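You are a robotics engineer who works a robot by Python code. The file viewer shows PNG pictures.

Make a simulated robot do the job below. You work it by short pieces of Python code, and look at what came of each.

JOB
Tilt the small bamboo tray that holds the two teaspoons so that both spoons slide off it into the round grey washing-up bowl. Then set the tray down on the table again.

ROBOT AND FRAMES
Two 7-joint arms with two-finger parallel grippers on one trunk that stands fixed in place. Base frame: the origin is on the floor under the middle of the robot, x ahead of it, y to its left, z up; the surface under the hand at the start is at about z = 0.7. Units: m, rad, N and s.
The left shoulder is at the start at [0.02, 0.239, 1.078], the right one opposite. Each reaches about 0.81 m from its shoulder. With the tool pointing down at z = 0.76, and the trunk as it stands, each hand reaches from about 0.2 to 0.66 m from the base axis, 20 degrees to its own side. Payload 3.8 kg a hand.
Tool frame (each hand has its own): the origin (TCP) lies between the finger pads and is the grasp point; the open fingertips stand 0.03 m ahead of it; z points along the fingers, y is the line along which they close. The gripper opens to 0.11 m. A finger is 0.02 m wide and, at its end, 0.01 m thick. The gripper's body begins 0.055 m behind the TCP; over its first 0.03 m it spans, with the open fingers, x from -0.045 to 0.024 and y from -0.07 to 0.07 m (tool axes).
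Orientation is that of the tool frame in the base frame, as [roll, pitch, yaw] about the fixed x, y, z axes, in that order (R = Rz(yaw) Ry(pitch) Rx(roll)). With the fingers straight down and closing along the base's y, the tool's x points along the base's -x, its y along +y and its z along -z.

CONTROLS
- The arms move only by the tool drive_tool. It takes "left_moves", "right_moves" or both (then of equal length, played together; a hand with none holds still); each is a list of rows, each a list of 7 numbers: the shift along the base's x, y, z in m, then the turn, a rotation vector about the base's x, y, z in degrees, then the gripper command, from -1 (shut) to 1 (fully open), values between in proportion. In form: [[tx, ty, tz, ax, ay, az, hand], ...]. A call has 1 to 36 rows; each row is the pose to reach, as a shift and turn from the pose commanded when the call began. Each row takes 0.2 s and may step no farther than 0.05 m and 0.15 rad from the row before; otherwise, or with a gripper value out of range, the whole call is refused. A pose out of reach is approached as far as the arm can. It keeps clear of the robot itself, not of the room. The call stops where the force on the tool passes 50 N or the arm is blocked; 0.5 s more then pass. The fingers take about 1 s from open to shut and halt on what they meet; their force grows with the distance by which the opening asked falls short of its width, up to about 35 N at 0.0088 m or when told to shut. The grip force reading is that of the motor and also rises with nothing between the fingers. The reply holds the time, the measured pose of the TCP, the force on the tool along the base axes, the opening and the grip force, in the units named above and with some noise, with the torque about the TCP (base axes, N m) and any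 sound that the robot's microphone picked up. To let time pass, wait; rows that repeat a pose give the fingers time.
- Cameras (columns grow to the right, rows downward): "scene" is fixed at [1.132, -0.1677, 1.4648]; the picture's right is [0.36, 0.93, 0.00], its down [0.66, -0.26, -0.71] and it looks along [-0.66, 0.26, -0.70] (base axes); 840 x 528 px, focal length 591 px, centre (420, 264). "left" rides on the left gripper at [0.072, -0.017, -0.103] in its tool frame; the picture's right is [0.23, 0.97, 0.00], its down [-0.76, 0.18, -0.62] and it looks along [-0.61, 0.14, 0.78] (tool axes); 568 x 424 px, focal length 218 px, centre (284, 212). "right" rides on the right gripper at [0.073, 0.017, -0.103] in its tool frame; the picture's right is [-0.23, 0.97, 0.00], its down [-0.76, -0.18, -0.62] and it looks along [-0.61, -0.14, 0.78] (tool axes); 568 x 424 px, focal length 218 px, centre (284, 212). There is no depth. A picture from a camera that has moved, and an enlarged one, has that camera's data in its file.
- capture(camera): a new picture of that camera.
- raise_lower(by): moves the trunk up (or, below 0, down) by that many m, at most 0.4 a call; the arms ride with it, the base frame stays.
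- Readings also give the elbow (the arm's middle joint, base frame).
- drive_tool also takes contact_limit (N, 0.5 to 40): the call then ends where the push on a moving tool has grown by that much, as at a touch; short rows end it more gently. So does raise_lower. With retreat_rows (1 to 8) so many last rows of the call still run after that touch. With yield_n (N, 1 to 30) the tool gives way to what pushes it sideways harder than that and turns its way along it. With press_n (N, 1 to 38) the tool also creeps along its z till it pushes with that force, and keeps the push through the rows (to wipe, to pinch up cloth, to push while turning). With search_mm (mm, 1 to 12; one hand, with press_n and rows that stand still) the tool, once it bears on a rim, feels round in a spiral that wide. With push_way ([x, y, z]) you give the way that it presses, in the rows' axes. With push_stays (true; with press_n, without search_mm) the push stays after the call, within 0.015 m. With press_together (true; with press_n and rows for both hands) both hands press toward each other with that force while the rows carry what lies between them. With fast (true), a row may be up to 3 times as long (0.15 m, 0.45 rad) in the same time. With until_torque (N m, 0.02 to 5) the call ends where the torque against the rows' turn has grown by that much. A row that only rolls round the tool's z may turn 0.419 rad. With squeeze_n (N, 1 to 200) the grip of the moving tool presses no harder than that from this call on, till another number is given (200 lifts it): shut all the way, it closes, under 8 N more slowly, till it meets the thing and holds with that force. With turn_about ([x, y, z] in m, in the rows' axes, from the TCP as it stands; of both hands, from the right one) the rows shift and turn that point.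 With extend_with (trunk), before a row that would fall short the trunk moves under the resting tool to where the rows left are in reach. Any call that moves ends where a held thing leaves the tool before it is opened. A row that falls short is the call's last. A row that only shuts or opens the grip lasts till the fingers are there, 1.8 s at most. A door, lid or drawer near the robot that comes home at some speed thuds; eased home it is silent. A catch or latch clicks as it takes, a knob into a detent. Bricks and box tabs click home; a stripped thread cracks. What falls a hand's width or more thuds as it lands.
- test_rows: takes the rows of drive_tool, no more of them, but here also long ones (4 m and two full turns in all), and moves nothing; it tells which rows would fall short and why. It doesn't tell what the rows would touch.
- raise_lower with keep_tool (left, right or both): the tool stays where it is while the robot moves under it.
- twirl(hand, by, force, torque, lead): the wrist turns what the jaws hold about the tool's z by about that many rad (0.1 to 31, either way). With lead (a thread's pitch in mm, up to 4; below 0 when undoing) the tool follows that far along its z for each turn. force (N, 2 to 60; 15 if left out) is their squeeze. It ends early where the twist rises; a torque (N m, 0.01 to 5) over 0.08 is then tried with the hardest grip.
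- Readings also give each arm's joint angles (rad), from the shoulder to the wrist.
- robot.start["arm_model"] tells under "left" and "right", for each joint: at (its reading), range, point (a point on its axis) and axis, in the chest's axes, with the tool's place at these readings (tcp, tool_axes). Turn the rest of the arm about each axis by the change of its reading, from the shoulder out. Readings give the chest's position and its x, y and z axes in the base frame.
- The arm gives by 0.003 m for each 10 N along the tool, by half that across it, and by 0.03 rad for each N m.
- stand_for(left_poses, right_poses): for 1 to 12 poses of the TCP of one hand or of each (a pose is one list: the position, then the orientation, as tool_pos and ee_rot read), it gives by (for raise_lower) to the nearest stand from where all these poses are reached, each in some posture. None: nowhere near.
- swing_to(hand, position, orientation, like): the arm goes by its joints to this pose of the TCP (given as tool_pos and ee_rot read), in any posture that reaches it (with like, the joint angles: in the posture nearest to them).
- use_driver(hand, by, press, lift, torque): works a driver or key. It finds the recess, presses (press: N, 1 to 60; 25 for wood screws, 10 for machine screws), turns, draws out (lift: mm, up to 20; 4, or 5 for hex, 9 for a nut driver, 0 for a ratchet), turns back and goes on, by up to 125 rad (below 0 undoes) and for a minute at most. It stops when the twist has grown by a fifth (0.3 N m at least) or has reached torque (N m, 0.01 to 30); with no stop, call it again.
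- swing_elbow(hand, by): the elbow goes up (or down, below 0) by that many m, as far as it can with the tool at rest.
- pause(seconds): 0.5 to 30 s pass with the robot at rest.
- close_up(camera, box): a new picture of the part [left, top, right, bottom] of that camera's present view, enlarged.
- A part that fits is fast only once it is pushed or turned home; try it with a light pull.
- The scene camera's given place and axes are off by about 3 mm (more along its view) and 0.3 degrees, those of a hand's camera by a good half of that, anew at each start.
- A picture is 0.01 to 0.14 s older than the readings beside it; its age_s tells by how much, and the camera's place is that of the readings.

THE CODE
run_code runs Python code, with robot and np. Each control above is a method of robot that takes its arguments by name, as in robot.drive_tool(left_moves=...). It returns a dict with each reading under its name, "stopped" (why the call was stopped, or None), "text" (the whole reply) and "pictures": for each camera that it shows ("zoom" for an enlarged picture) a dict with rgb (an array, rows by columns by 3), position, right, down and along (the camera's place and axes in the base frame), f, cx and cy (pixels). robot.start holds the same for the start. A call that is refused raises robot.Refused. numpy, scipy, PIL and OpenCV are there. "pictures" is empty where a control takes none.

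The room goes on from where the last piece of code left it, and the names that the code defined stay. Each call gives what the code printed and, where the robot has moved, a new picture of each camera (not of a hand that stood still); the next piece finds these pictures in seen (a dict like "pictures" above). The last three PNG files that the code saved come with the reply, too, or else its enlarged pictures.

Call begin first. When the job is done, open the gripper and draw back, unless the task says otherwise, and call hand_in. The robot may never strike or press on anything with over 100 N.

Request:
begin()

```text
The code runs in /workdir/runs/start0.
clock: 0.0
left_tool_pos: [0.4831, 0.3284, 1.0982]
left_ee_rot: [3.141, 0.0, 3.141]
left_contact_force: [-0.1, -0.2, 0.7]
left_ft_torque: [0.02, -0.01, -0.02]
left_width: 0.1099
left_gripper_force: 0.1
left_joint angles: [1.883, 0.831, -1.391, 1.384, 1.716, -2.011, 0.606]
left_elbow: [0.2462, 0.4585, 1.1577]
right_tool_pos: [0.4765, -0.096, 1.1265]
right_ee_rot: [-3.141, 0.0, 3.141]
right_contact_force: [0.2, 0.2, 0.7]
right_ft_torque: [0.02, -0.01, -0.01]
right_width: 0.1099
right_gripper_force: 0.0
right_joint angles: [1.892, 0.316, -1.295, 1.269, -1.37, 2.011, -2.1]
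right_elbow: [0.3171, -0.3109, 1.1828]
trunk travel left (down, up): [-0.175, 0.395]
chest position: [0.0004, 0.0006, 1.0789]
chest axes: [[1.0, -0.0002, 0.0], [0.0002, 1.0, 0.0], [0.0, 0.0, 1.0]]
at 0 s; pictures: scene, right, left
```

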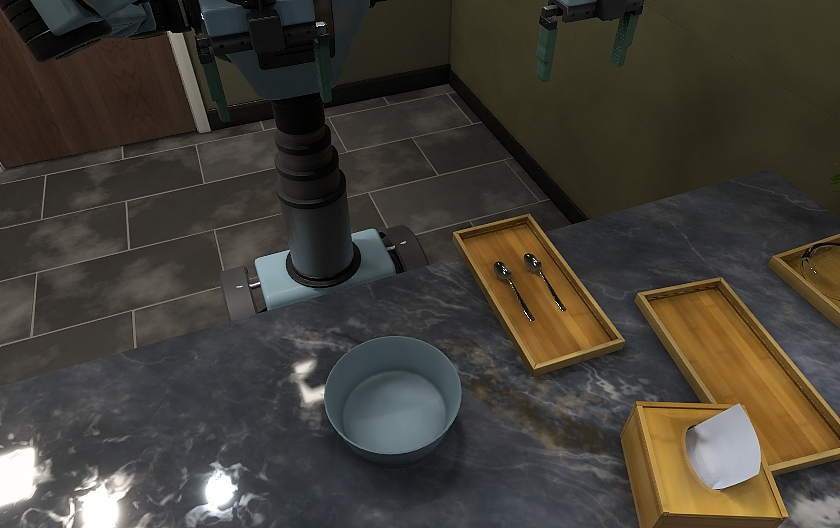

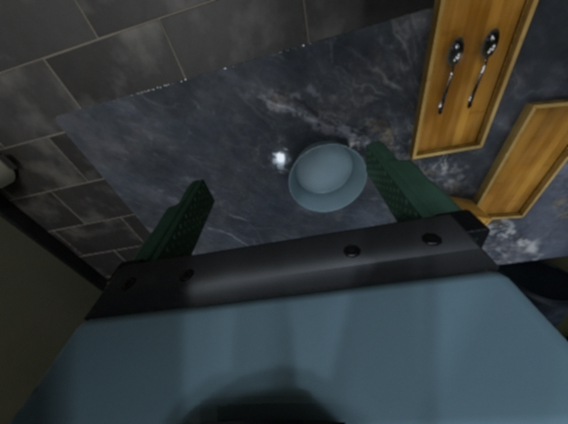

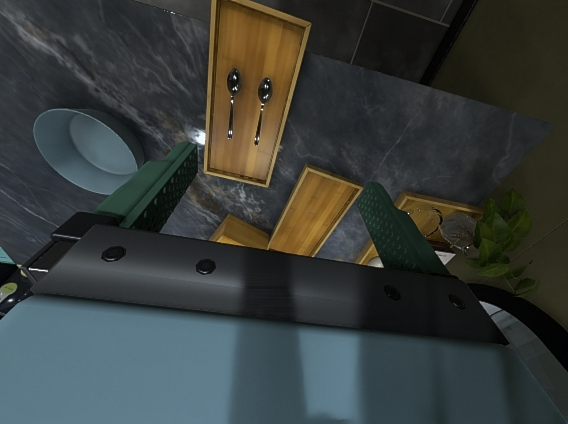

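```python
import json
print(robot.start.keys())
for k,v in robot.start['pictures'].items():
    print(k,{a:(b if a!='rgb' else b.shape) for a,b in v.items()})
print(robot.start['arm_model'])
r=robot.close_up(camera='scene',box=[430,190,660,390])
print(r.keys())
z1=r['pictures']['zoom']
r=robot.close_up(camera='scene',box=[300,310,490,480])
z2=r['pictures']['zoom']
r=robot.close_up(camera='left',box=[160,0,360,200])
z3=r['pictures']['zoom']
for v in (z1,z2,z3): print({a:(b if a!='rgb' else b.shape) for a,b in v.items()})
```

```text
dict_keys(['stopped', 'text', 'clock', 'left_tool_pos', 'left_ee_rot', 'left_contact_force', 'left_ft_torque', 'left_width', 'left_gripper_force', 'left_joint angles', 'left_elbow', 'right_tool_pos', 'right_ee_rot', 'right_contact_force', 'right_ft_torque', 'right_width', 'right_gripper_force', 'right_joint angles', 'right_elbow', 'trunk travel left (down, up)', 'chest position', 'chest axes', 'pictures', 'arm_model'])
scene {'position': array([ 1.132 , -0.1677,  1.4648]), 'right': array([0.3645, 0.9312, 0.    ]), 'down': array([ 0.6553, -0.2565, -0.7105]), 'along': array([-0.6616,  0.259 , -0.7037]), 'f': 590.9, 'cx': 420.0, 'cy': 264.0, 'age_s': 0.044, 'rgb': (528, 840, 3)}
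right {'position': array([ 0.4039, -0.0792,  1.2306]), 'right': array([2.284e-01, 9.736e-01, 6.000e-04]), 'down': array([ 0.7609, -0.1789,  0.6237]), 'along': array([ 0.6074, -0.142 , -0.7817]), 'f': 218.5, 'cx': 284.0, 'cy': 212.0, 'age_s': 0.039, 'rgb': (424, 568, 3)}
left {'position': array([0.4105, 0.3123, 1.2001]), 'right': array([-0.2287,  0.9735, -0.0019]), 'down': array([0.7614, 0.1801, 0.6228]), 'along': array([ 0.6066,  0.141 , -0.7824]), 'f': 218.5, 'cx': 284.0, 'cy': 212.0, 'age_s': 0.047, 'rgb': (424, 568, 3)}
{'left': {'at': [1.88391, 0.8306, -1.39155, 1.38387, 1.71618, -2.0101, 0.60511], 'range': [[-1.15192, 2.96706], [-0.40143, 2.56563], [-2.56563, 2.56563], [0.03491, 2.51327], [-2.86234, 2.86234], [-2.00713, 2.00713], [-3.00197, 3.00197]], 'point': [[0.02, 0.1698, 0.0], [0.02, 0.2388, 0.0], [0.0821, 0.3102, 0.0201], [0.2457, 0.4572, 0.0786], [0.3317, 0.4333, 0.123], [0.4824, 0.3291, 0.2091], [0.4824, 0.3291, 0.1541]], 'axis': [[0.0, -1.0, 0.0], [-0.3081, 0.0, 0.9514], [-0.6417, -0.7383, -0.2078], [0.4284, -0.1203, -0.8955], [-0.7443, 0.5149, -0.4252], [-0.569, -0.8224, 0.0001], [0.0, 0.0, 1.0]], 'slides': [False, False, False, False, False, False, False], 'tcp': [0.4824, 0.3291, 0.0191], 'tool_axes': [[-1.0, 0.0001, 0.0], [0.0001, 1.0, 0.0], [0.0, 0.0, -1.0]]}, 'right': {'at': [1.89141, 0.31573, -1.29538, 1.26833, -1.36939, 2.00992, -2.09963], 'range': [[-1.15192, 2.96706], [-0.40143, 2.56563], [-2.56563, 2.56563], [0.03491, 2.51327], [-2.86234, 2.86234], [-2.00713, 2.00713], [-3.00197, 3.00197]], 'point': [[0.02, -0.1698, 0.0], [0.02, -0.2388, 0.0], [0.1073, -0.2688, 0.029], [0.3167, -0.3118, 0.107], [0.384, -0.2543, 0.1529], [0.4766, -0.0963, 0.239], [0.4766, -0.0963, 0.184]], 'axis': [[0.0, -1.0, 0.0], [0.3151, 0.0, -0.9491], [0.9022, -0.3105, 0.2995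], [-0.3834, -0.2585, 0.8867], [0.4576, 0.7807, 0.4255], [-0.8627, 0.5056, 0.0001], [0.0001, 0.0003, -1.0]], 'slides': [False, False, False, False, False, False, False], 'tcp': [0.4766, -0.0963, 0.049], 'tool_axes': [[-1.0, 0.0012, -0.0001], [0.0012, 1.0, 0.0003], [0.0001, 0.0003, -1.0]]}}
dict_keys(['stopped', 'text', '2.64 times; it has an f, cx and cy of its own', 'pictures'])
{'position': array([ 1.132 , -0.1677,  1.4648]), 'right': array([0.3645, 0.9312, 0.    ]), 'down': array([ 0.6553, -0.2565, -0.7105]), 'along': array([-0.6616,  0.259 , -0.7037]), 'f': 1559.9, 'cx': 90.0, 'cy': 195.4, 'age_s': 0.044, 'rgb': (528, 840, 3)}
{'position': array([ 1.132 , -0.1677,  1.4648]), 'right': array([0.3645, 0.9312, 0.    ]), 'down': array([ 0.6553, -0.2565, -0.7105]), 'along': array([-0.6616,  0.259 , -0.7037]), 'f': 1835.2, 'cx': 497.6, 'cy': -142.9, 'age_s': 0.044, 'rgb': (528, 840, 3)}
{'position': array([0.4105, 0.3123, 1.2001]), 'right': array([-0.2287,  0.9735, -0.0019]), 'down': array([0.7614, 0.1801, 0.6228]), 'along': array([ 0.6066,  0.141 , -0.7824]), 'f': 463.1, 'cx': 334.9, 'cy': 449.4, 'age_s': 0.047, 'rgb': (424, 568, 3)}
at 0 s; pictures: 002_zoom.png, 003_zoom.png, 004_zoom.png
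```

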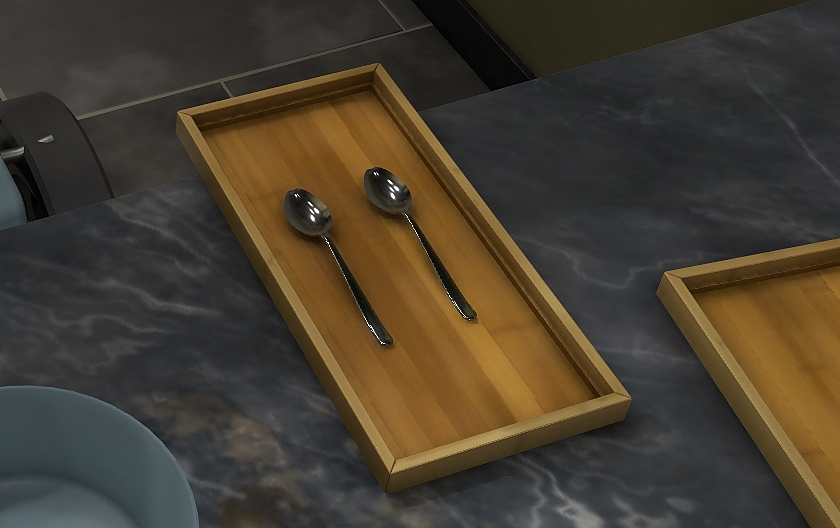

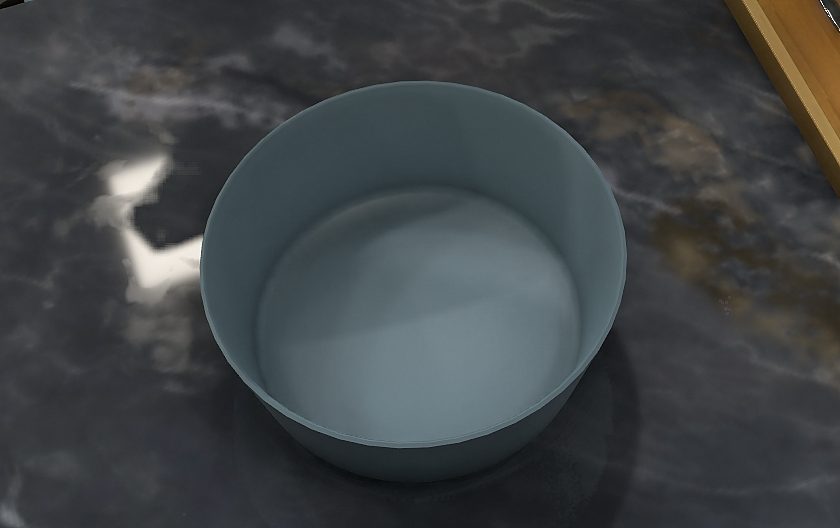

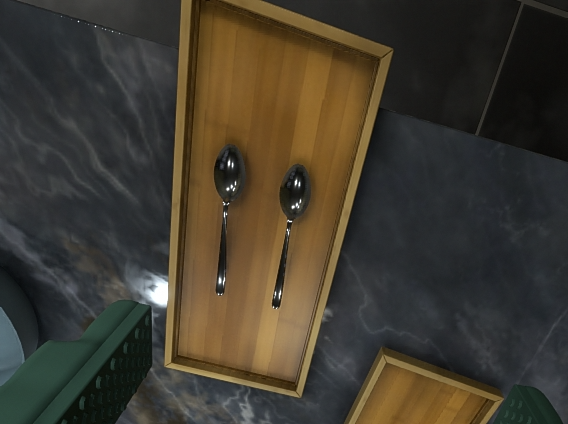

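```python
from scipy.spatial.transform import Rotation as Rot
from scipy.optimize import least_squares
from PIL import Image, ImageDraw
np.set_printoptions(precision=4,suppress=True)
def ray(c,u,v):
    d=c['along']+c['right']*(u-c['cx'])/c['f']+c['down']*(v-c['cy'])/c['f']
    return np.array(c['position']),d/np.linalg.norm(d)
def tri(*obs):
    A=np.zeros((3,3));b=np.zeros(3);rs=[]
    for c,u,v in obs:
        p,d=ray(c,u,v);M=np.eye(3)-np.outer(d,d);A+=M;b+=M@p;rs.append((p,M))
    x=np.linalg.solve(A,b)
    return x,[round(float(np.linalg.norm(M@(x-p))),4) for p,M in rs]
def onz(c,u,v,z):
    p,d=ray(c,u,v);return p+d*(z-p[2])/d[2]
def proj(c,P):
    q=np.array(P)-c['position'];w=q@c['along']
    return np.array([c['cx']+c['f']*(q@c['right'])/w,c['cy']+c['f']*(q@c['down'])/w])
S0=robot.start['pictures']['scene'];L0=robot.start['pictures']['left'];R0=robot.start['pictures']['right']
print('near+y',tri((z1,379,63),(z3,393,50)))
print('far+y',tri((z1,631,398),(z3,301,397),(R0,483,147)))
print('far-y',tri((z1,390,476),(z3,165,366),(R0,412,159)))
print('tray2 near -y',tri((z1,664,271),(z3,383,347)))
print('spoon1 tip',tri((z1,388,346),(z3,220,295)))
print('spoon2 tip',tri((z1,473,321),(z3,275,309)))
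print('spoon1 bowl',tri((z1,292,189),(z3,231,144)))
print('spoon2 bowl',tri((z1,371,167),(z3,300,164)))
for z in (0.72,0.73): print([onz(z1,*p,z) for p in [(178,112),(379,63),(631,398),(390,476)]])
print([onz(z1,*p,0.70) for p in [(388,493),(626,418),(0,230),(200,176),(420,110),(810,2)]])
Image.fromarray(R0['rgb']).resize((1136,848),Image.LANCZOS).save('a.png')
Image.fromarray(L0['rgb']).resize((1136,848),Image.LANCZOS).save('b.png')
```

```text
near+y (array([0.3831, 0.3527, 0.724 ]), [0.0018, 0.0018])
far+y (array([0.7127, 0.341 , 0.7229]), [0.0022, 0.0017, 0.0012])
far-y (array([0.7081, 0.1801, 0.721 ]), [0.0026, 0.0014, 0.0014])
tray2 near -y (array([0.6301, 0.4225, 0.7188]), [0.0048, 0.0048])
spoon1 tip (array([0.6143, 0.234 , 0.7096]), [0.0015, 0.0015])
spoon2 tip (array([0.6161, 0.2938, 0.71  ]), [0.0018, 0.0018])
spoon1 bowl (array([0.4745, 0.2352, 0.7198]), [0.0023, 0.0023])
spoon2 bowl (array([0.4753, 0.296 , 0.7196]), [0.0019, 0.0019])
[array([0.3756, 0.1962, 0.72  ]), array([0.3799, 0.357 , 0.72  ]), array([0.7109, 0.3457, 0.72  ]), array([0.7078, 0.1834, 0.72  ])]
[array([0.3858, 0.1913, 0.73  ]), array([0.39, 0.35, 0.73]), array([0.7165, 0.3388, 0.73  ]), array([0.7135, 0.1787, 0.73  ])]
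[array([0.7065, 0.1858, 0.7   ]), array([0.7113, 0.3475, 0.7   ]), array([0.4218, 0.0445, 0.7   ]), array([0.4231, 0.1932, 0.7   ]), array([0.4183, 0.373 , 0.7   ]), array([0.4181, 0.7275, 0.7   ])]
at 0 s; pictures: a.png, b.png
```

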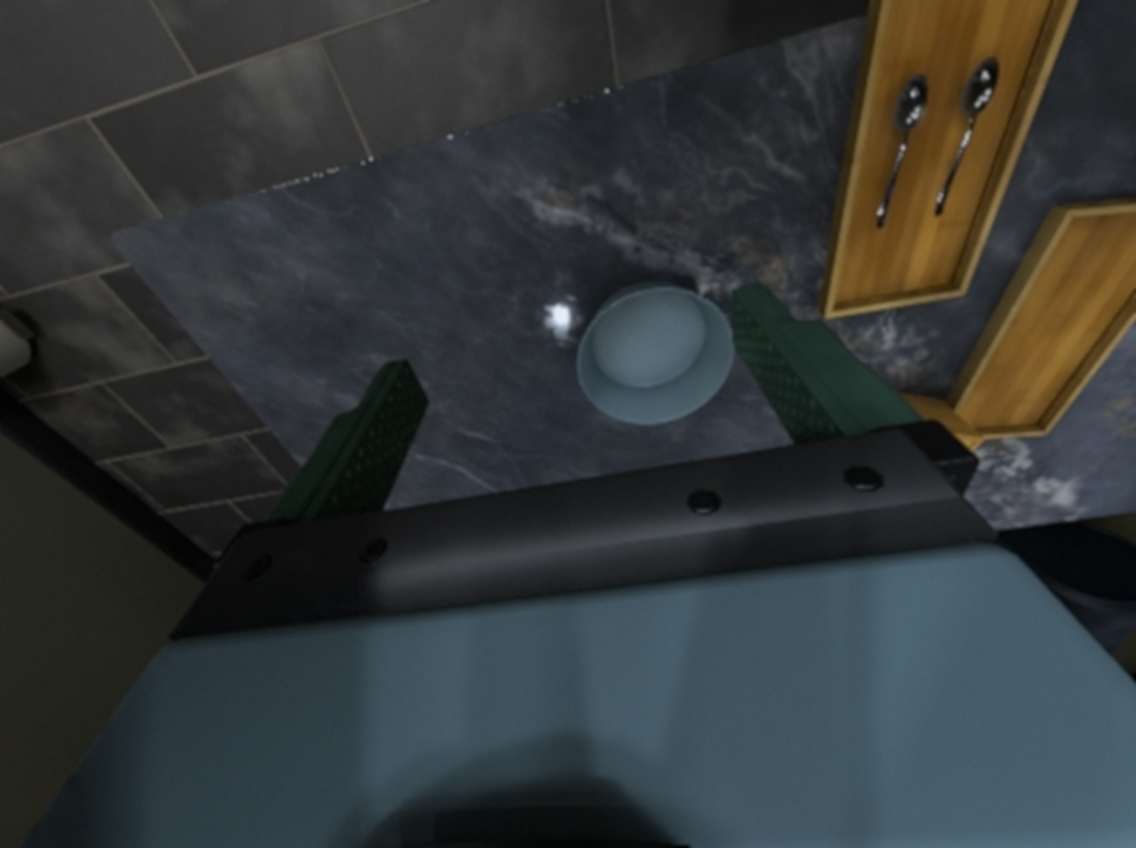

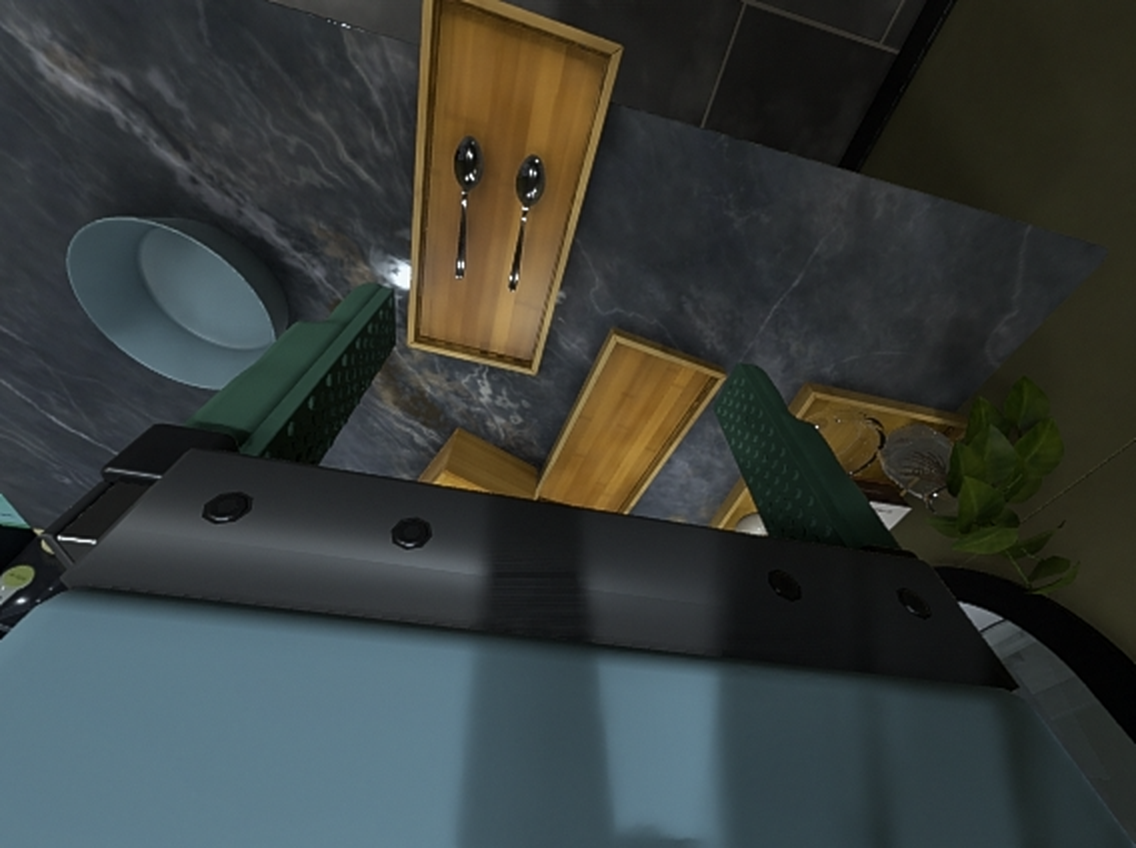

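```python
pts=[(z2,201,265),(z2,626,255),(z2,420,81),(z2,400,447),(z2,260,142),(z2,570,137),(z2,262,395),(z2,570,383),
 (L0,67/2,262/2),(L0,120/2,216/2),(L0,200/2,387/2),(L0,110/2,345/2),(R0,578/2,360/2),(R0,733/2,340/2),(R0,645/2,423/2),(R0,665/2,287/2)]
def res(p):
    return [np.linalg.norm(onz(c,u,v,p[2])[:2]-p[:2])-p[3] for c,u,v in pts]
s=least_squares(res,[0.65,-0.05,0.78,0.1]);print(s.x,s.fun)
bowl=s.x
# bowl floor
pts2=[(z2,258,320),(z2,582,320),(z2,420,186),(z2,310,225),(z2,530,222)]
s2=least_squares(lambda p:[np.linalg.norm(onz(c,u,v,0.705)[:2]-p[:2])-p[2] for c,u,v in pts2],[0.65,-0.05,0.08]);print(s2.x,s2.fun)
# tissue box
for z in (0.78,0.8,0.82): print([onz(S0,*p,z) for p in [(637,402),(735,404),(665,512),(788,515)]])
print(onz(S0,621,436,0.7), tri((S0,637,402),(L0,459/2,430/2)))
r=robot.close_up(camera='scene',box=[440,205,560,275]);z4=r['pictures']['zoom']
r=robot.close_up(camera='scene',box=[515,315,635,385]);z5=r['pictures']['zoom']
```

```text
[ 0.6946 -0.0388  0.7729  0.0942] [-0.0033  0.0017 -0.0016  0.0006 -0.0035  0.0001 -0.0019  0.0018  0.0021
  0.0028 -0.0016  0.0071 -0.0004 -0.0017 -0.0044  0.0022]
[ 0.6918 -0.0347  0.076 ] [-0.0003  0.0002 -0.0001  0.0004 -0.0002]
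[array([0.8369, 0.2584, 0.78  ]), array([0.887 , 0.3778, 0.78  ]), array([0.9711, 0.1996, 0.78  ]), array([1.0256, 0.3295, 0.78  ])]
[array([0.8456, 0.2459, 0.8   ]), array([0.8941, 0.3619, 0.8   ]), array([0.9758, 0.1889, 0.8   ]), array([1.0287, 0.3149, 0.8   ])]
[array([0.8542, 0.2335, 0.82  ]), array([0.9013, 0.3459, 0.82  ]), array([0.9805, 0.1782, 0.82  ]), array([1.0318, 0.3004, 0.82  ])]
[0.8406 0.2532 0.7   ] (array([0.8172, 0.2652, 0.7457]), [0.0143, 0.0143])
at 0 s; pictures: 005_zoom.png, 006_zoom.png
```

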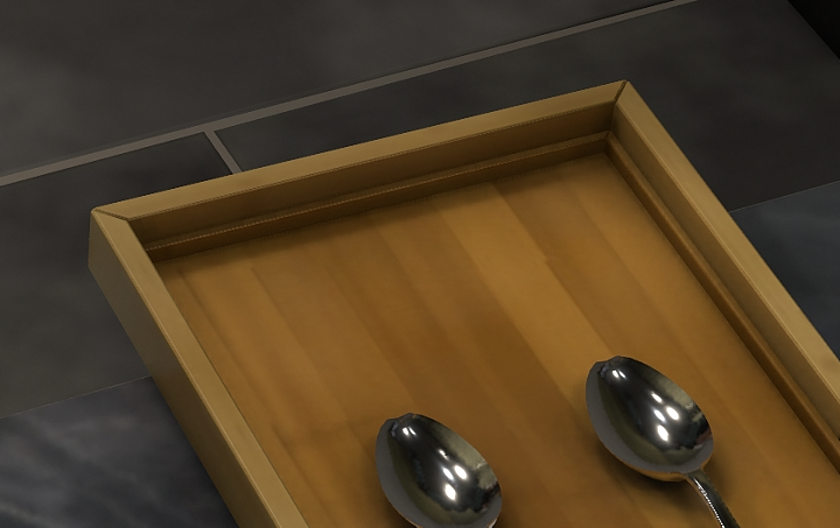

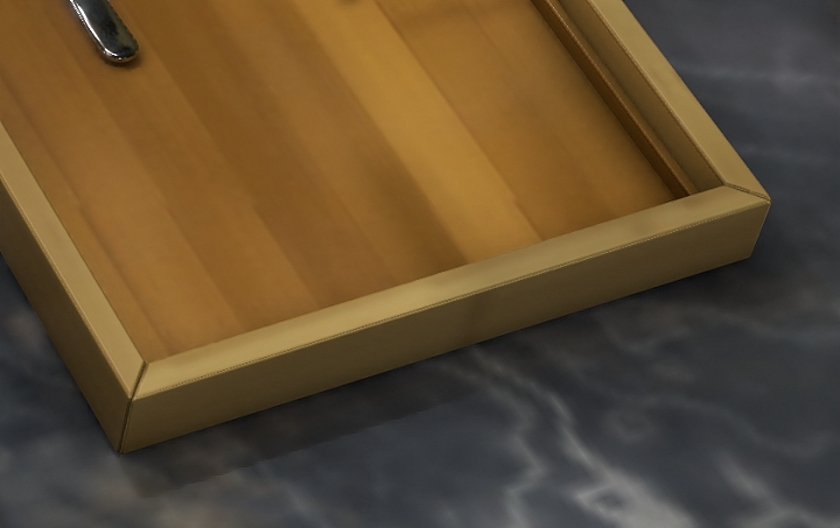

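```python
AM=robot.start['arm_model']
def fk(side,q,chest=np.array([0,0,1.0789])):
    m=AM[side];R=np.eye(3);t=np.zeros(3);pts=[]
    for i in range(7):
        p=np.array(m['point'][i]);a=np.array(m['axis'][i]);a=a/np.linalg.norm(a)
        pts.append(R@p+t+chest)
        Ri=Rot.from_rotvec(a*(q[i]-m['at'][i])).as_matrix()
        t=R@(p-Ri@p)+t;R=R@Ri
    return R@np.array(m['tcp'])+t+chest,R@np.array(m['tool_axes']).T,np.array(pts)
def ik(side,P,Rm,q0,chest=np.array([0,0,1.0789]),w=0.01):
    rg=np.array(AM[side]['range']);q0=np.clip(q0,rg[:,0]+.021,rg[:,1]-.021)
    def f(q):
        p,R,_=fk(side,q,chest)
        return np.r_[(p-P)*3,Rot.from_matrix(R@Rm.T).as_rotvec(),w*(q-q0)]
    s=least_squares(f,q0,bounds=(rg[:,0]+.02,rg[:,1]-.02))
    return s.x,np.linalg.norm(s.fun[:6])
def rv(ax,deg): return Rot.from_rotvec(np.array(ax,float)/np.linalg.norm(ax)*np.radians(deg)).as_matrix()
def eul(R): return Rot.from_matrix(R).as_euler('xyz').tolist()
def mat(e): return Rot.from_euler('xyz',e).as_matrix()
RA=np.array([[0,1,0],[0,0,1],[1,0,0]],float).T  # tool x=+y
RB=np.array([[0,-1,0],[0,0,-1],[1,0,0]],float).T # tool x=-y
rng=np.random.default_rng(0);rg=np.array(AM['left']['range'])
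for nm,Rg in (('A',RA),('B',RB)):
    sols=[]
    for k in range(14):
        q,e=ik('left',np.array([0.385,0.345,0.711]),Rg,rng.uniform(rg[:,0],rg[:,1]) if k else np.array(AM['left']['at']))
        if e<0.003:
            el=fk('left',q)[2][3]
            if el[1]<0.33: continue
            qq=q.copy();worst=0
            for th in range(0,131,10):
                P=np.array([0.54,-0.037,0.80])+rv([1,0,0],th)@np.array([0,0.15,-0.01])
                qq,e2=ik('left',P,rv([1,0,0],th)@Rg,qq);worst=max(worst,e2)
            print(nm,q.round(2),el.round(2),'->',qq.round(2),fk('left',qq)[2][3].round(2),round(worst,3))
```

```text
A [ 1.16  0.93 -2.55  1.85 -0.98 -1.64  0.99] [0.2  0.49 0.97] -> [ 1.76 -0.38 -2.33  1.38  0.4  -1.53 -1.52] [0.31 0.1  1.11] 0.0
A [-0.47  0.39  0.02  1.85 -2.37 -0.23  1.17] [-0.09  0.36  0.8 ] -> [ 0.49 -0.38 -0.81  1.38 -1.16 -0.98 -2.76] [0.17 0.1  0.83] 0.458
A [ 0.25  1.12 -1.32  1.85 -1.32 -1.15  0.78] [0.07 0.52 0.92] -> [ 1.32 -0.15 -1.8   1.38 -0.21 -1.58 -2.04] [0.32 0.16 1.  ] 0.0
A [ 0.63  1.12 -1.8   1.85 -1.22 -1.32  0.83] [0.11 0.52 0.94] -> [ 1.53 -0.22 -2.04  1.38  0.06 -1.6  -1.81] [0.33 0.14 1.05] 0.0
A [-0.47  0.3   0.09  1.85 -2.84 -0.18  1.58] [-0.09  0.34  0.79] -> [ 0.49 -0.38 -0.81  1.38 -1.16 -0.98 -2.76] [0.17 0.1  0.83] 0.458
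B [ 0.34  1.13 -1.43  1.85  1.85  1.19  0.79] [0.08 0.52 0.93] -> [ 1.25 -0.13 -1.71  1.38  2.84  1.56 -2.12] [0.32 0.17 0.98] 0.0
B [2.95 2.15 2.42 1.85 1.66 0.88 0.72] [0.   0.5  0.88] -> [ 2.95  2.55  2.43  2.41  2.13  0.66 -2.64] [-0.01  0.4   0.8 ] 0.984
B [-0.24  0.96 -0.66  1.85 -1.5  -0.84 -2.42] [-0.    0.49  0.88] -> [ 1.77 -0.38 -2.33  1.38 -2.74  1.53 -1.52] [0.31 0.1  1.12] 0.921
B [ 0.06  1.09 -1.08  1.85  1.77  1.06  0.75] [0.04 0.51 0.91] -> [ 1.23 -0.13 -1.69  1.38  2.82  1.55 -2.13] [0.32 0.17 0.97] 0.0
B [2.93 2.17 2.45 1.85 1.65 0.87 0.72] [0.   0.49 0.88] -> [ 2.95  2.55  2.43  2.41  2.13  0.66 -2.64] [-0.01  0.4   0.8 ] 0.984
at 0 s; pictures: none, as the robot has not moved
```

```python
state={k:v for k,v in robot.start.items() if k!='pictures'}
def upd(r,show=True):
    for k,v in r.items():
        if k!='pictures': state[k]=v
    if show: print(r['text'])
    return r
def pose(h): return np.array(state[h+'_tool_pos']),mat(state[h+'_ee_rot'])
Rg=rv([0,0,1],-2)@RA
q,e=ik('left',np.array([0.42,0.36,0.93]),Rg,np.array([0.5,1.1,-1.4,1.85,-1.32,-1.15,0.78]));print(q,e,fk('left',q)[2][3],eul(Rg))
r=upd(robot.swing_to(hand='left',position=[0.42,0.36,0.93],orientation=eul(Rg),like=q.tolist()))
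```

```text
[ 0.6423  1.5684 -1.2589  2.3752 -0.7973 -0.9403  0.5175] 0.0002436028813677902 [0.0446 0.5611 1.0611] [1.5707963267948966, 0.0, 1.5358897417550104]
clock: 3.7
left_tool_pos: [0.4192, 0.359, 0.9298]
left_ee_rot: [1.575, 0.003, 1.535]
left_contact_force: [-0.3, 0.3, 0.0]
left_ft_torque: [-0.02, 0.0, -0.01]
left_width: 0.1099
left_gripper_force: 0.0
left_joint angles: [0.695, 1.569, -1.309, 2.377, -0.791, -0.941, 0.515]
left_elbow: [0.0426, 0.5637, 1.0603]
right_tool_pos: [0.4765, -0.096, 1.1265]
right_ee_rot: [-3.141, 0.0, 3.141]
right_contact_force: [-0.6, -0.2, -0.4]
right_ft_torque: [-0.02, 0.03, -0.02]
right_width: 0.1099
right_gripper_force: 0.0
right_joint angles: [1.894, 0.318, -1.3, 1.271, -1.365, 2.005, -2.1]
right_elbow: [0.3148, -0.3133, 1.1851]
trunk travel left (down, up): [-0.175, 0.395]
chest position: [0.0004, 0.0006, 1.0794]
chest axes: [[1.0, 0.0, 0.0], [0.0, 1.0, 0.0], [0.0, 0.0, 1.0]]
at 4 s; pictures: scene, left
```

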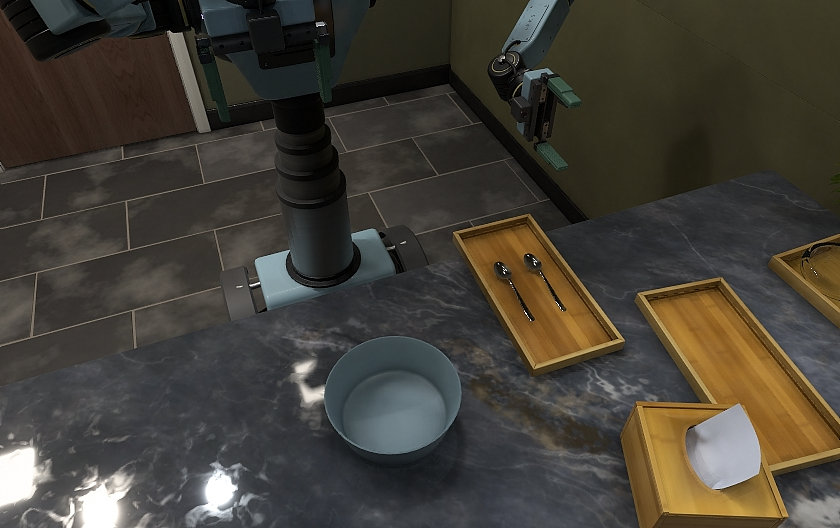

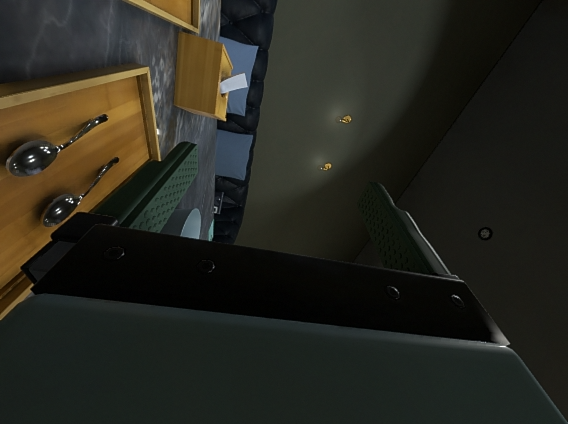

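```python
cmd={h:pose(h) for h in ('left','right')}
cmd['left']=(np.array([0.42,0.36,0.93]),Rg)
grip={'left':1.0,'right':1.0}
def rows_to(h,way,g=None,step=0.02,astep=5,start=None):
    P0,R0_=start or cmd[h];rows=[];Pp,Rp=P0,R0_
    g=grip[h] if g is None else g
    for P,R in way:
        P=np.array(P,float);d=Rot.from_matrix(R@Rp.T).as_rotvec()
        n=max(1,int(np.ceil(max(np.linalg.norm(P-Pp)/step,np.degrees(np.linalg.norm(d))/astep)-1e-6)))
        for i in range(1,n+1):
            Pi=Pp+(P-Pp)*i/n;Ri=Rot.from_rotvec(d*i/n).as_matrix()@Rp
            rows.append([*(Pi-P0),*np.degrees(Rot.from_matrix(Ri@R0_.T).as_rotvec()),g])
        Pp,Rp=P,R
    return [[float(x) for x in r] for r in rows]
def brief(h):
    print(h,'pos',state[h+'_tool_pos'],'rot',state[h+'_ee_rot'],'F',state[h+'_contact_force'],'T',state[h+'_ft_torque'],'w',state[h+'_width'],state[h+'_gripper_force'],'q',state[h+'_joint angles'],'stop',state['stopped'])
def go(h,way,g=None,step=0.02,astep=5,show=False,**kw):
    rows=rows_to(h,way,g,step,astep)
    r=upd(robot.drive_tool(**{h+'_moves':rows},**kw),show)
    if g is not None: grip[h]=g
    P,R=pose(h)
    if r['stopped'] or np.linalg.norm(P-np.array(way[-1][0]))>0.006:
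        cmd[h]=(P,R);print('SHORT',r['text'])
    else: cmd[h]=(np.array(way[-1][0],float),way[-1][1])
    if not show: brief(h)
    return r
way=[([0.36,0.36,0.84],Rg),([0.31,0.35,0.78],Rg)]
print(robot.test_rows(left_moves=rows_to('left',way+[([0.31,0.345,0.711],Rg),([0.385,0.345,0.711],Rg)]))['text'])
r=go('left',way)
La=r['pictures']['left']
Image.fromarray(La['rgb']).resize((1136,848),Image.LANCZOS).save('a.png')
```

```text
every row is in reach
left pos [0.308, 0.3509, 0.7788] rot [1.572, 0.003, 1.538] F [0.6, 0.6, -0.4] T [0.01, -0.02, -0.03] w 0.1099 0.1 q [0.33, 1.391, -1.58, 2.194, -1.358, -1.326, 0.75] stop None
Traceback (most recent call last):
  File "code6", line 31, in <module>
    La=r['pictures']['left']
       ~~~~~~~~~~~~~^^^^^^^^
KeyError: 'left'
at 6 s; pictures: scene, left
```

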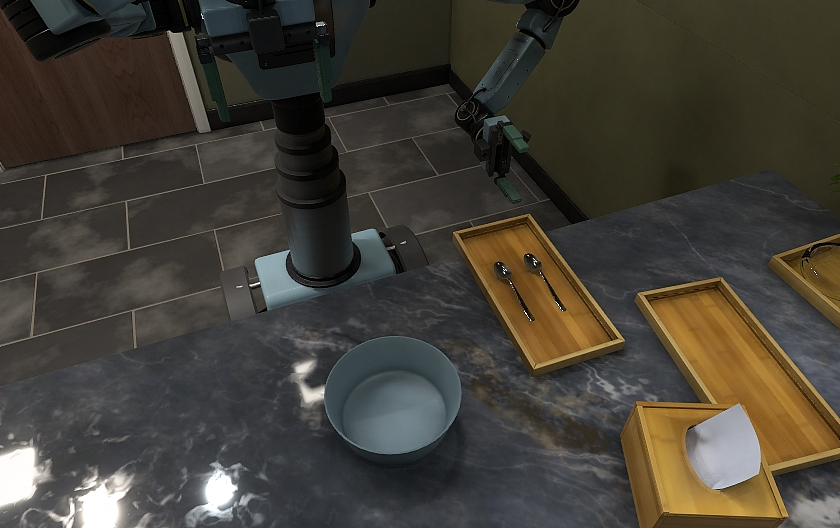

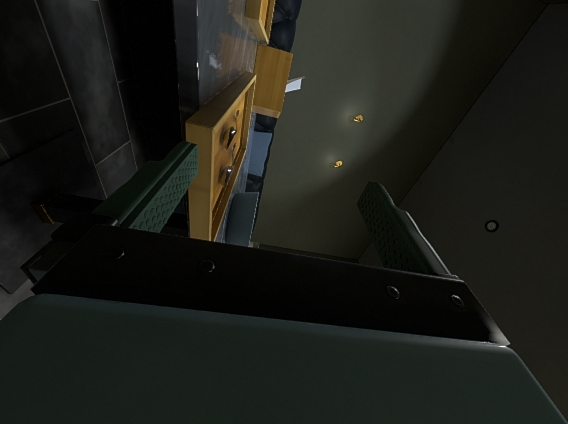

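```python
za=robot.close_up(camera='left',box=[150,50,310,170])['pictures']['zoom']
r=go('left',[([0.325,0.345,0.711],Rg)])
zb=robot.close_up(camera='left',box=[200,60,360,180])['pictures']['zoom']
```

```text
left pos [0.3252, 0.3454, 0.7096] rot [1.572, 0.003, 1.538] F [-0.8, -0.2, 0.2] T [-0.02, -0.01, 0.0] w 0.1099 0.1 q [0.304, 1.199, -1.571, 1.93, -1.389, -1.321, 0.827] stop None
at 7 s; pictures: scene, left, 012_zoom.png, 014_zoom.png
```

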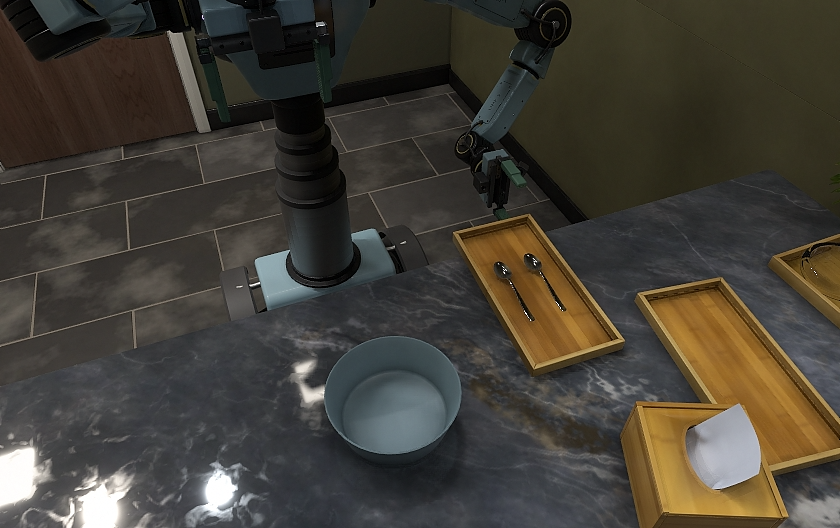

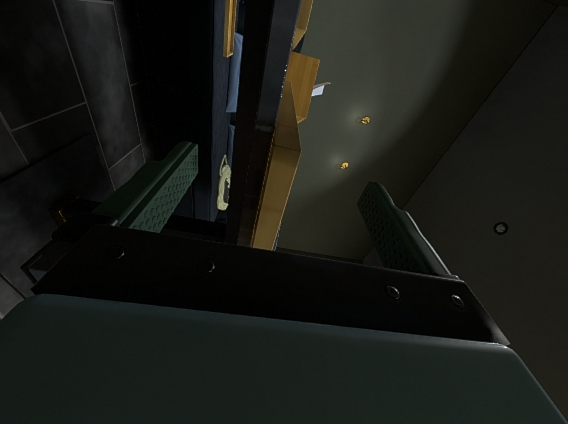

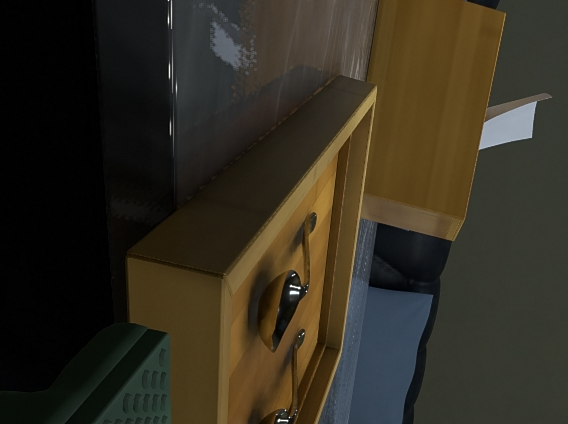

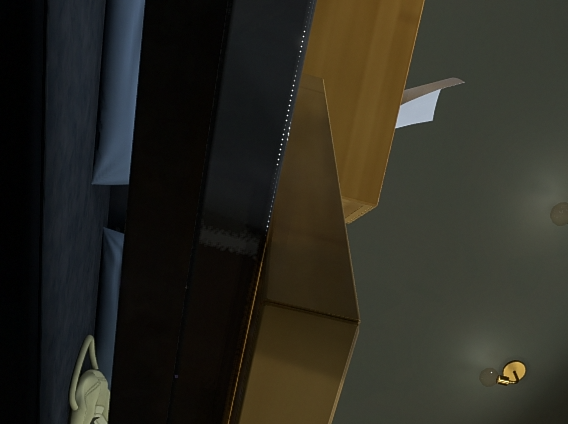

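```python
print('top corner',tri((za,223,277),(zb,359,322),(z3,393,50)), tri((za,223,277),(zb,359,322),(z3,393,50),(z4,626,81)))
print('bot corner',tri((za,127,256),(zb,266,302)))
print('far top',tri((za,378,86),(zb,324,78),(z3,301,397),(z5,771,202)))
print('far -y top',tri((z3,165,366),(z5,131,399)), 'bot', tri((za,339,75),(z5,751,257)))
for z in (0.699,0.701,0.703):
    print(z,[onz(za,*p,z) for p in [(175,205),(172,100),(170,5)]],[onz(z3,*p,z) for p in [(380,108),(560,158),(178,47),(60,15)]])
```

```text
top corner (array([0.382 , 0.3529, 0.7207]), [0.0015, 0.0014, 0.0015]) (array([0.3818, 0.3536, 0.7212]), [0.0016, 0.0008, 0.0022, 0.002])
bot corner (array([0.3753, 0.3563, 0.7012]), [0.0002, 0.0002])
far top (array([0.7126, 0.3424, 0.7222]), [0.0008, 0.0008, 0.0025, 0.0015])
far -y top (array([0.707 , 0.1812, 0.723 ]), [0.002, 0.002]) bot (array([0.7123, 0.3441, 0.7003]), [0.0011, 0.0011])
0.699 [array([0.4163, 0.3551, 0.699 ]), array([0.4153, 0.3788, 0.699 ]), array([0.4151, 0.3972, 0.699 ])] [array([0.4198, 0.3539, 0.699 ]), array([0.4175, 0.5259, 0.699 ]), array([0.419 , 0.1815, 0.699 ]), array([0.4208, 0.09  , 0.699 ])]
0.701 [array([0.4097, 0.3574, 0.701 ]), array([0.4087, 0.3804, 0.701 ]), array([0.4084, 0.3981, 0.701 ])] [array([0.4198, 0.3537, 0.701 ]), array([0.4174, 0.525 , 0.701 ]), array([0.419, 0.182, 0.701]), array([0.4208, 0.0909, 0.701 ])]
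0.703 [array([0.4031, 0.3597, 0.703 ]), array([0.4021, 0.3819, 0.703 ]), array([0.4018, 0.3991, 0.703 ])] [array([0.4197, 0.3535, 0.703 ]), array([0.4174, 0.5242, 0.703 ]), array([0.4189, 0.1825, 0.703 ]), array([0.4207, 0.0918, 0.703 ])]
at 7 s; pictures: none, as the robot has not moved
```

```python
r=go('left',[([0.335,0.345,0.712],Rg)],g=0.0)
r=go('left',[([0.381,0.3435,0.712],Rg)],step=0.008,contact_limit=4)
zb=robot.close_up(camera='left',box=[200,80,380,260])['pictures']['zoom']
zc=robot.close_up(camera='scene',box=[460,170,580,260])['pictures']['zoom']
```

```text
left pos [0.3353, 0.345, 0.7113] rot [1.571, -0.005, 1.534] F [1.0, 0.3, 0.1] T [0.04, 0.0, -0.01] w 0.0547 0.0 q [0.318, 1.194, -1.559, 1.923, -1.377, -1.3, 0.817] stop None
left pos [0.3805, 0.3434, 0.7135] rot [1.569, -0.005, 1.534] F [0.2, -0.8, 0.0] T [0.0, 0.0, -0.02] w 0.0547 0.1 q [0.384, 1.148, -1.504, 1.857, -1.318, -1.199, 0.813] stop None
at 10 s; pictures: scene, left, 018_zoom.png, 019_zoom.png
```

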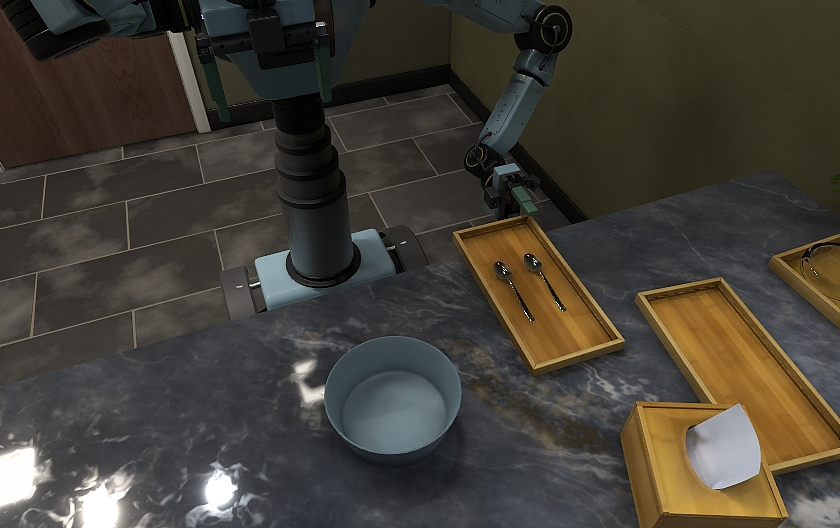

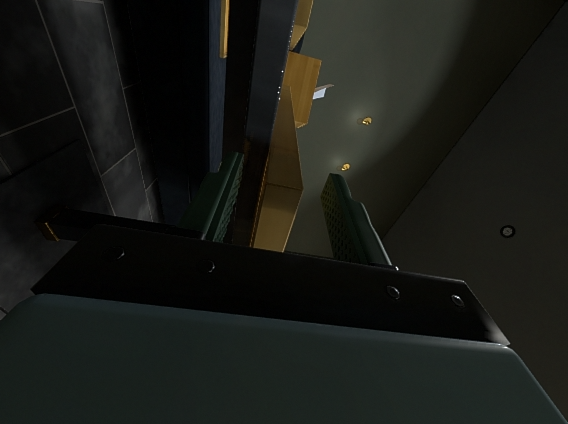

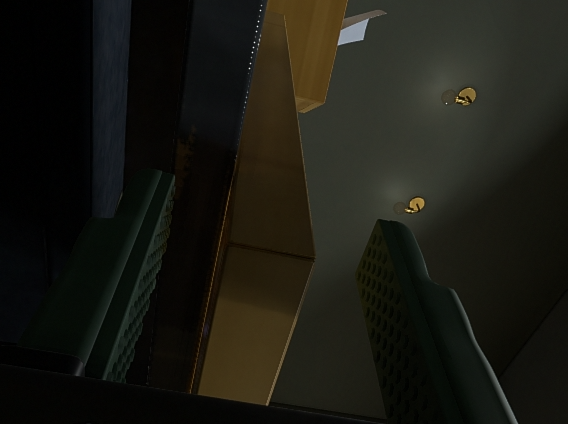

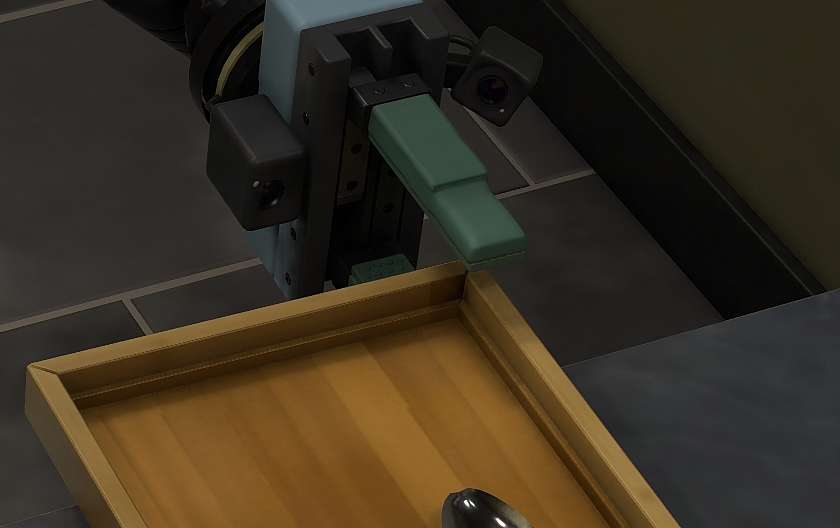

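```python
r=go('left',[([0.382,0.3435,0.7105],Rg)])
r=upd(robot.pause(seconds=1.5),False);brief('left');F0=np.array(state['left_contact_force']);T0=np.array(state['left_ft_torque'])
r=upd(robot.drive_tool(left_moves=[[0,0,0,0,0,0,g] for g in (-0.2,-0.35,-0.45,-0.52,-0.58,-0.64,-0.7,-0.8,-1,-1,-1)]),False);grip['left']=-1;brief('left')
zb=robot.close_up(camera='left',box=[200,80,380,260])['pictures']['zoom']
zc=robot.close_up(camera='scene',box=[460,170,580,260])['pictures']['zoom']
```

```text
left pos [0.3814, 0.3436, 0.7128] rot [1.571, -0.005, 1.534] F [0.6, -0.3, 0.3] T [-0.01, 0.0, 0.03] w 0.0547 0.1 q [0.384, 1.147, -1.504, 1.852, -1.318, -1.197, 0.817] stop None
left pos [0.3813, 0.3436, 0.7127] rot [1.571, -0.005, 1.534] F [0.1, 0.8, 0.4] T [-0.02, 0.0, 0.02] w 0.0547 0.1 q [0.384, 1.145, -1.504, 1.852, -1.318, -1.197, 0.817] stop None
left pos [0.3813, 0.3436, 0.7123] rot [1.571, -0.003, 1.534] F [1.2, -0.5, 0.1] T [0.04, -0.01, 0.02] w 0.0217 34.8 q [0.384, 1.145, -1.504, 1.85, -1.318, -1.197, 0.819] stop None
at 15 s; pictures: scene, left, 024_zoom.png, 025_zoom.png
```

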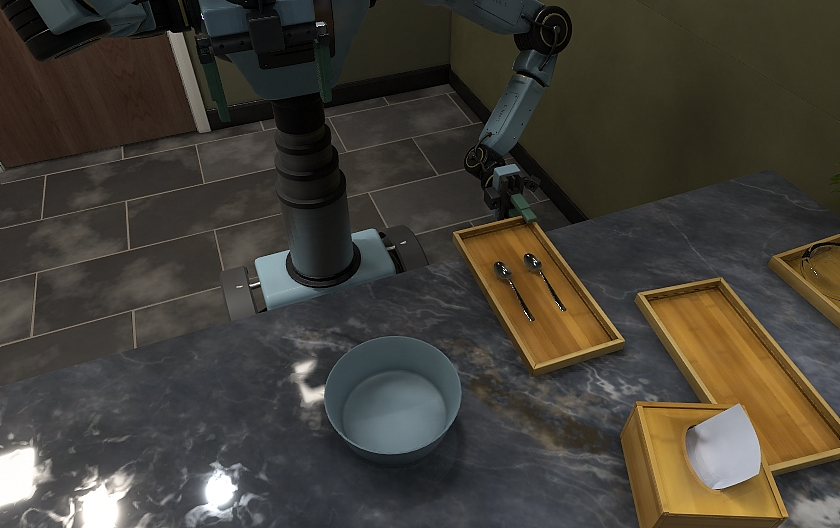

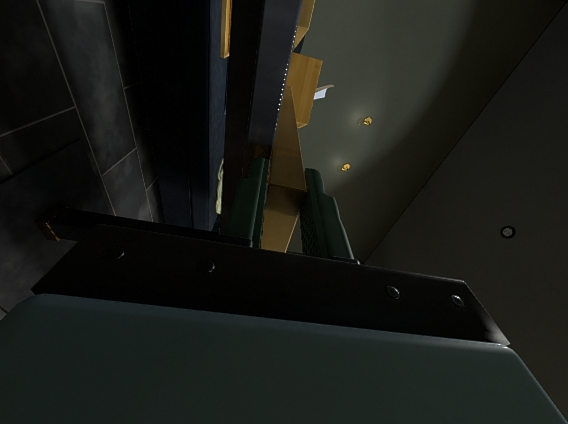

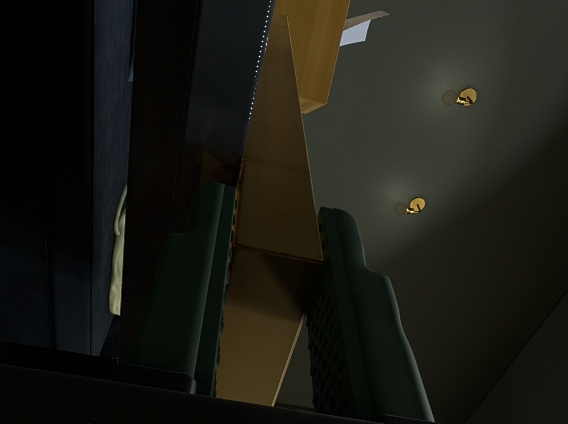

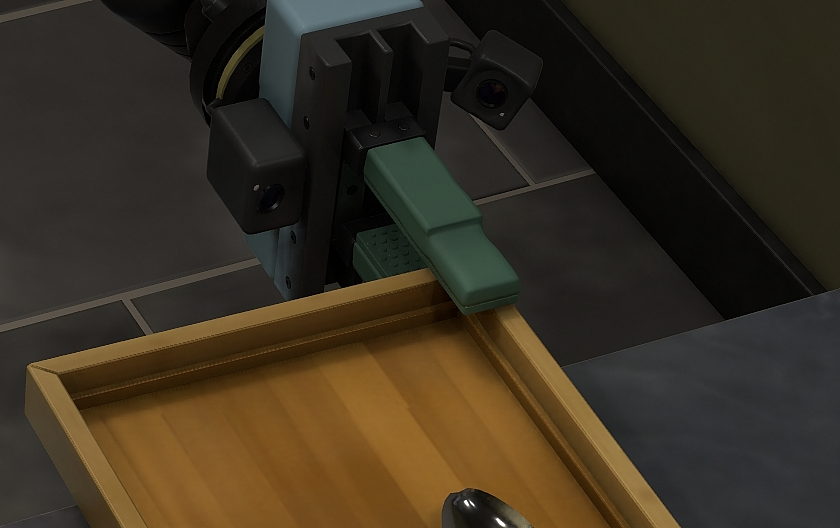

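```python
def meanFT(h='left',n=3,s=1.0):
    Fs=[];Ts=[]
    for i in range(n):
        upd(robot.pause(seconds=s),False);Fs.append(state[h+'_contact_force']);Ts.append(state[h+'_ft_torque'])
    return np.mean(Fs,0),np.mean(Ts,0)
Pg,Rg_meas=pose('left')
r=go('left',[([0.382,0.3435,0.736],Rg)],step=0.004)
print(meanFT());brief('left')
zb=robot.close_up(camera='left',box=[200,80,380,260])['pictures']['zoom']
zc=robot.close_up(camera='scene',box=[430,170,660,390])['pictures']['zoom']
```

```text
left pos [0.3811, 0.3434, 0.7355] rot [1.572, 0.001, 1.537] F [0.9, 0.8, -2.5] T [0.23, 0.52, -0.05] w 0.0217 34.4 q [0.394, 1.201, -1.485, 1.939, -1.283, -1.178, 0.778] stop None
(array([-0.9   , -0.0667, -2.6667]), array([ 0.2633,  0.51  , -0.0067]))
left pos [0.3811, 0.3434, 0.7353] rot [1.572, 0.001, 1.537] F [-1.5, 0.0, -3.0] T [0.24, 0.5, -0.01] w 0.0217 34.5 q [0.394, 1.199, -1.485, 1.939, -1.285, -1.18, 0.778] stop None
at 20 s; pictures: scene, left, 031_zoom.png, 032_zoom.png
```

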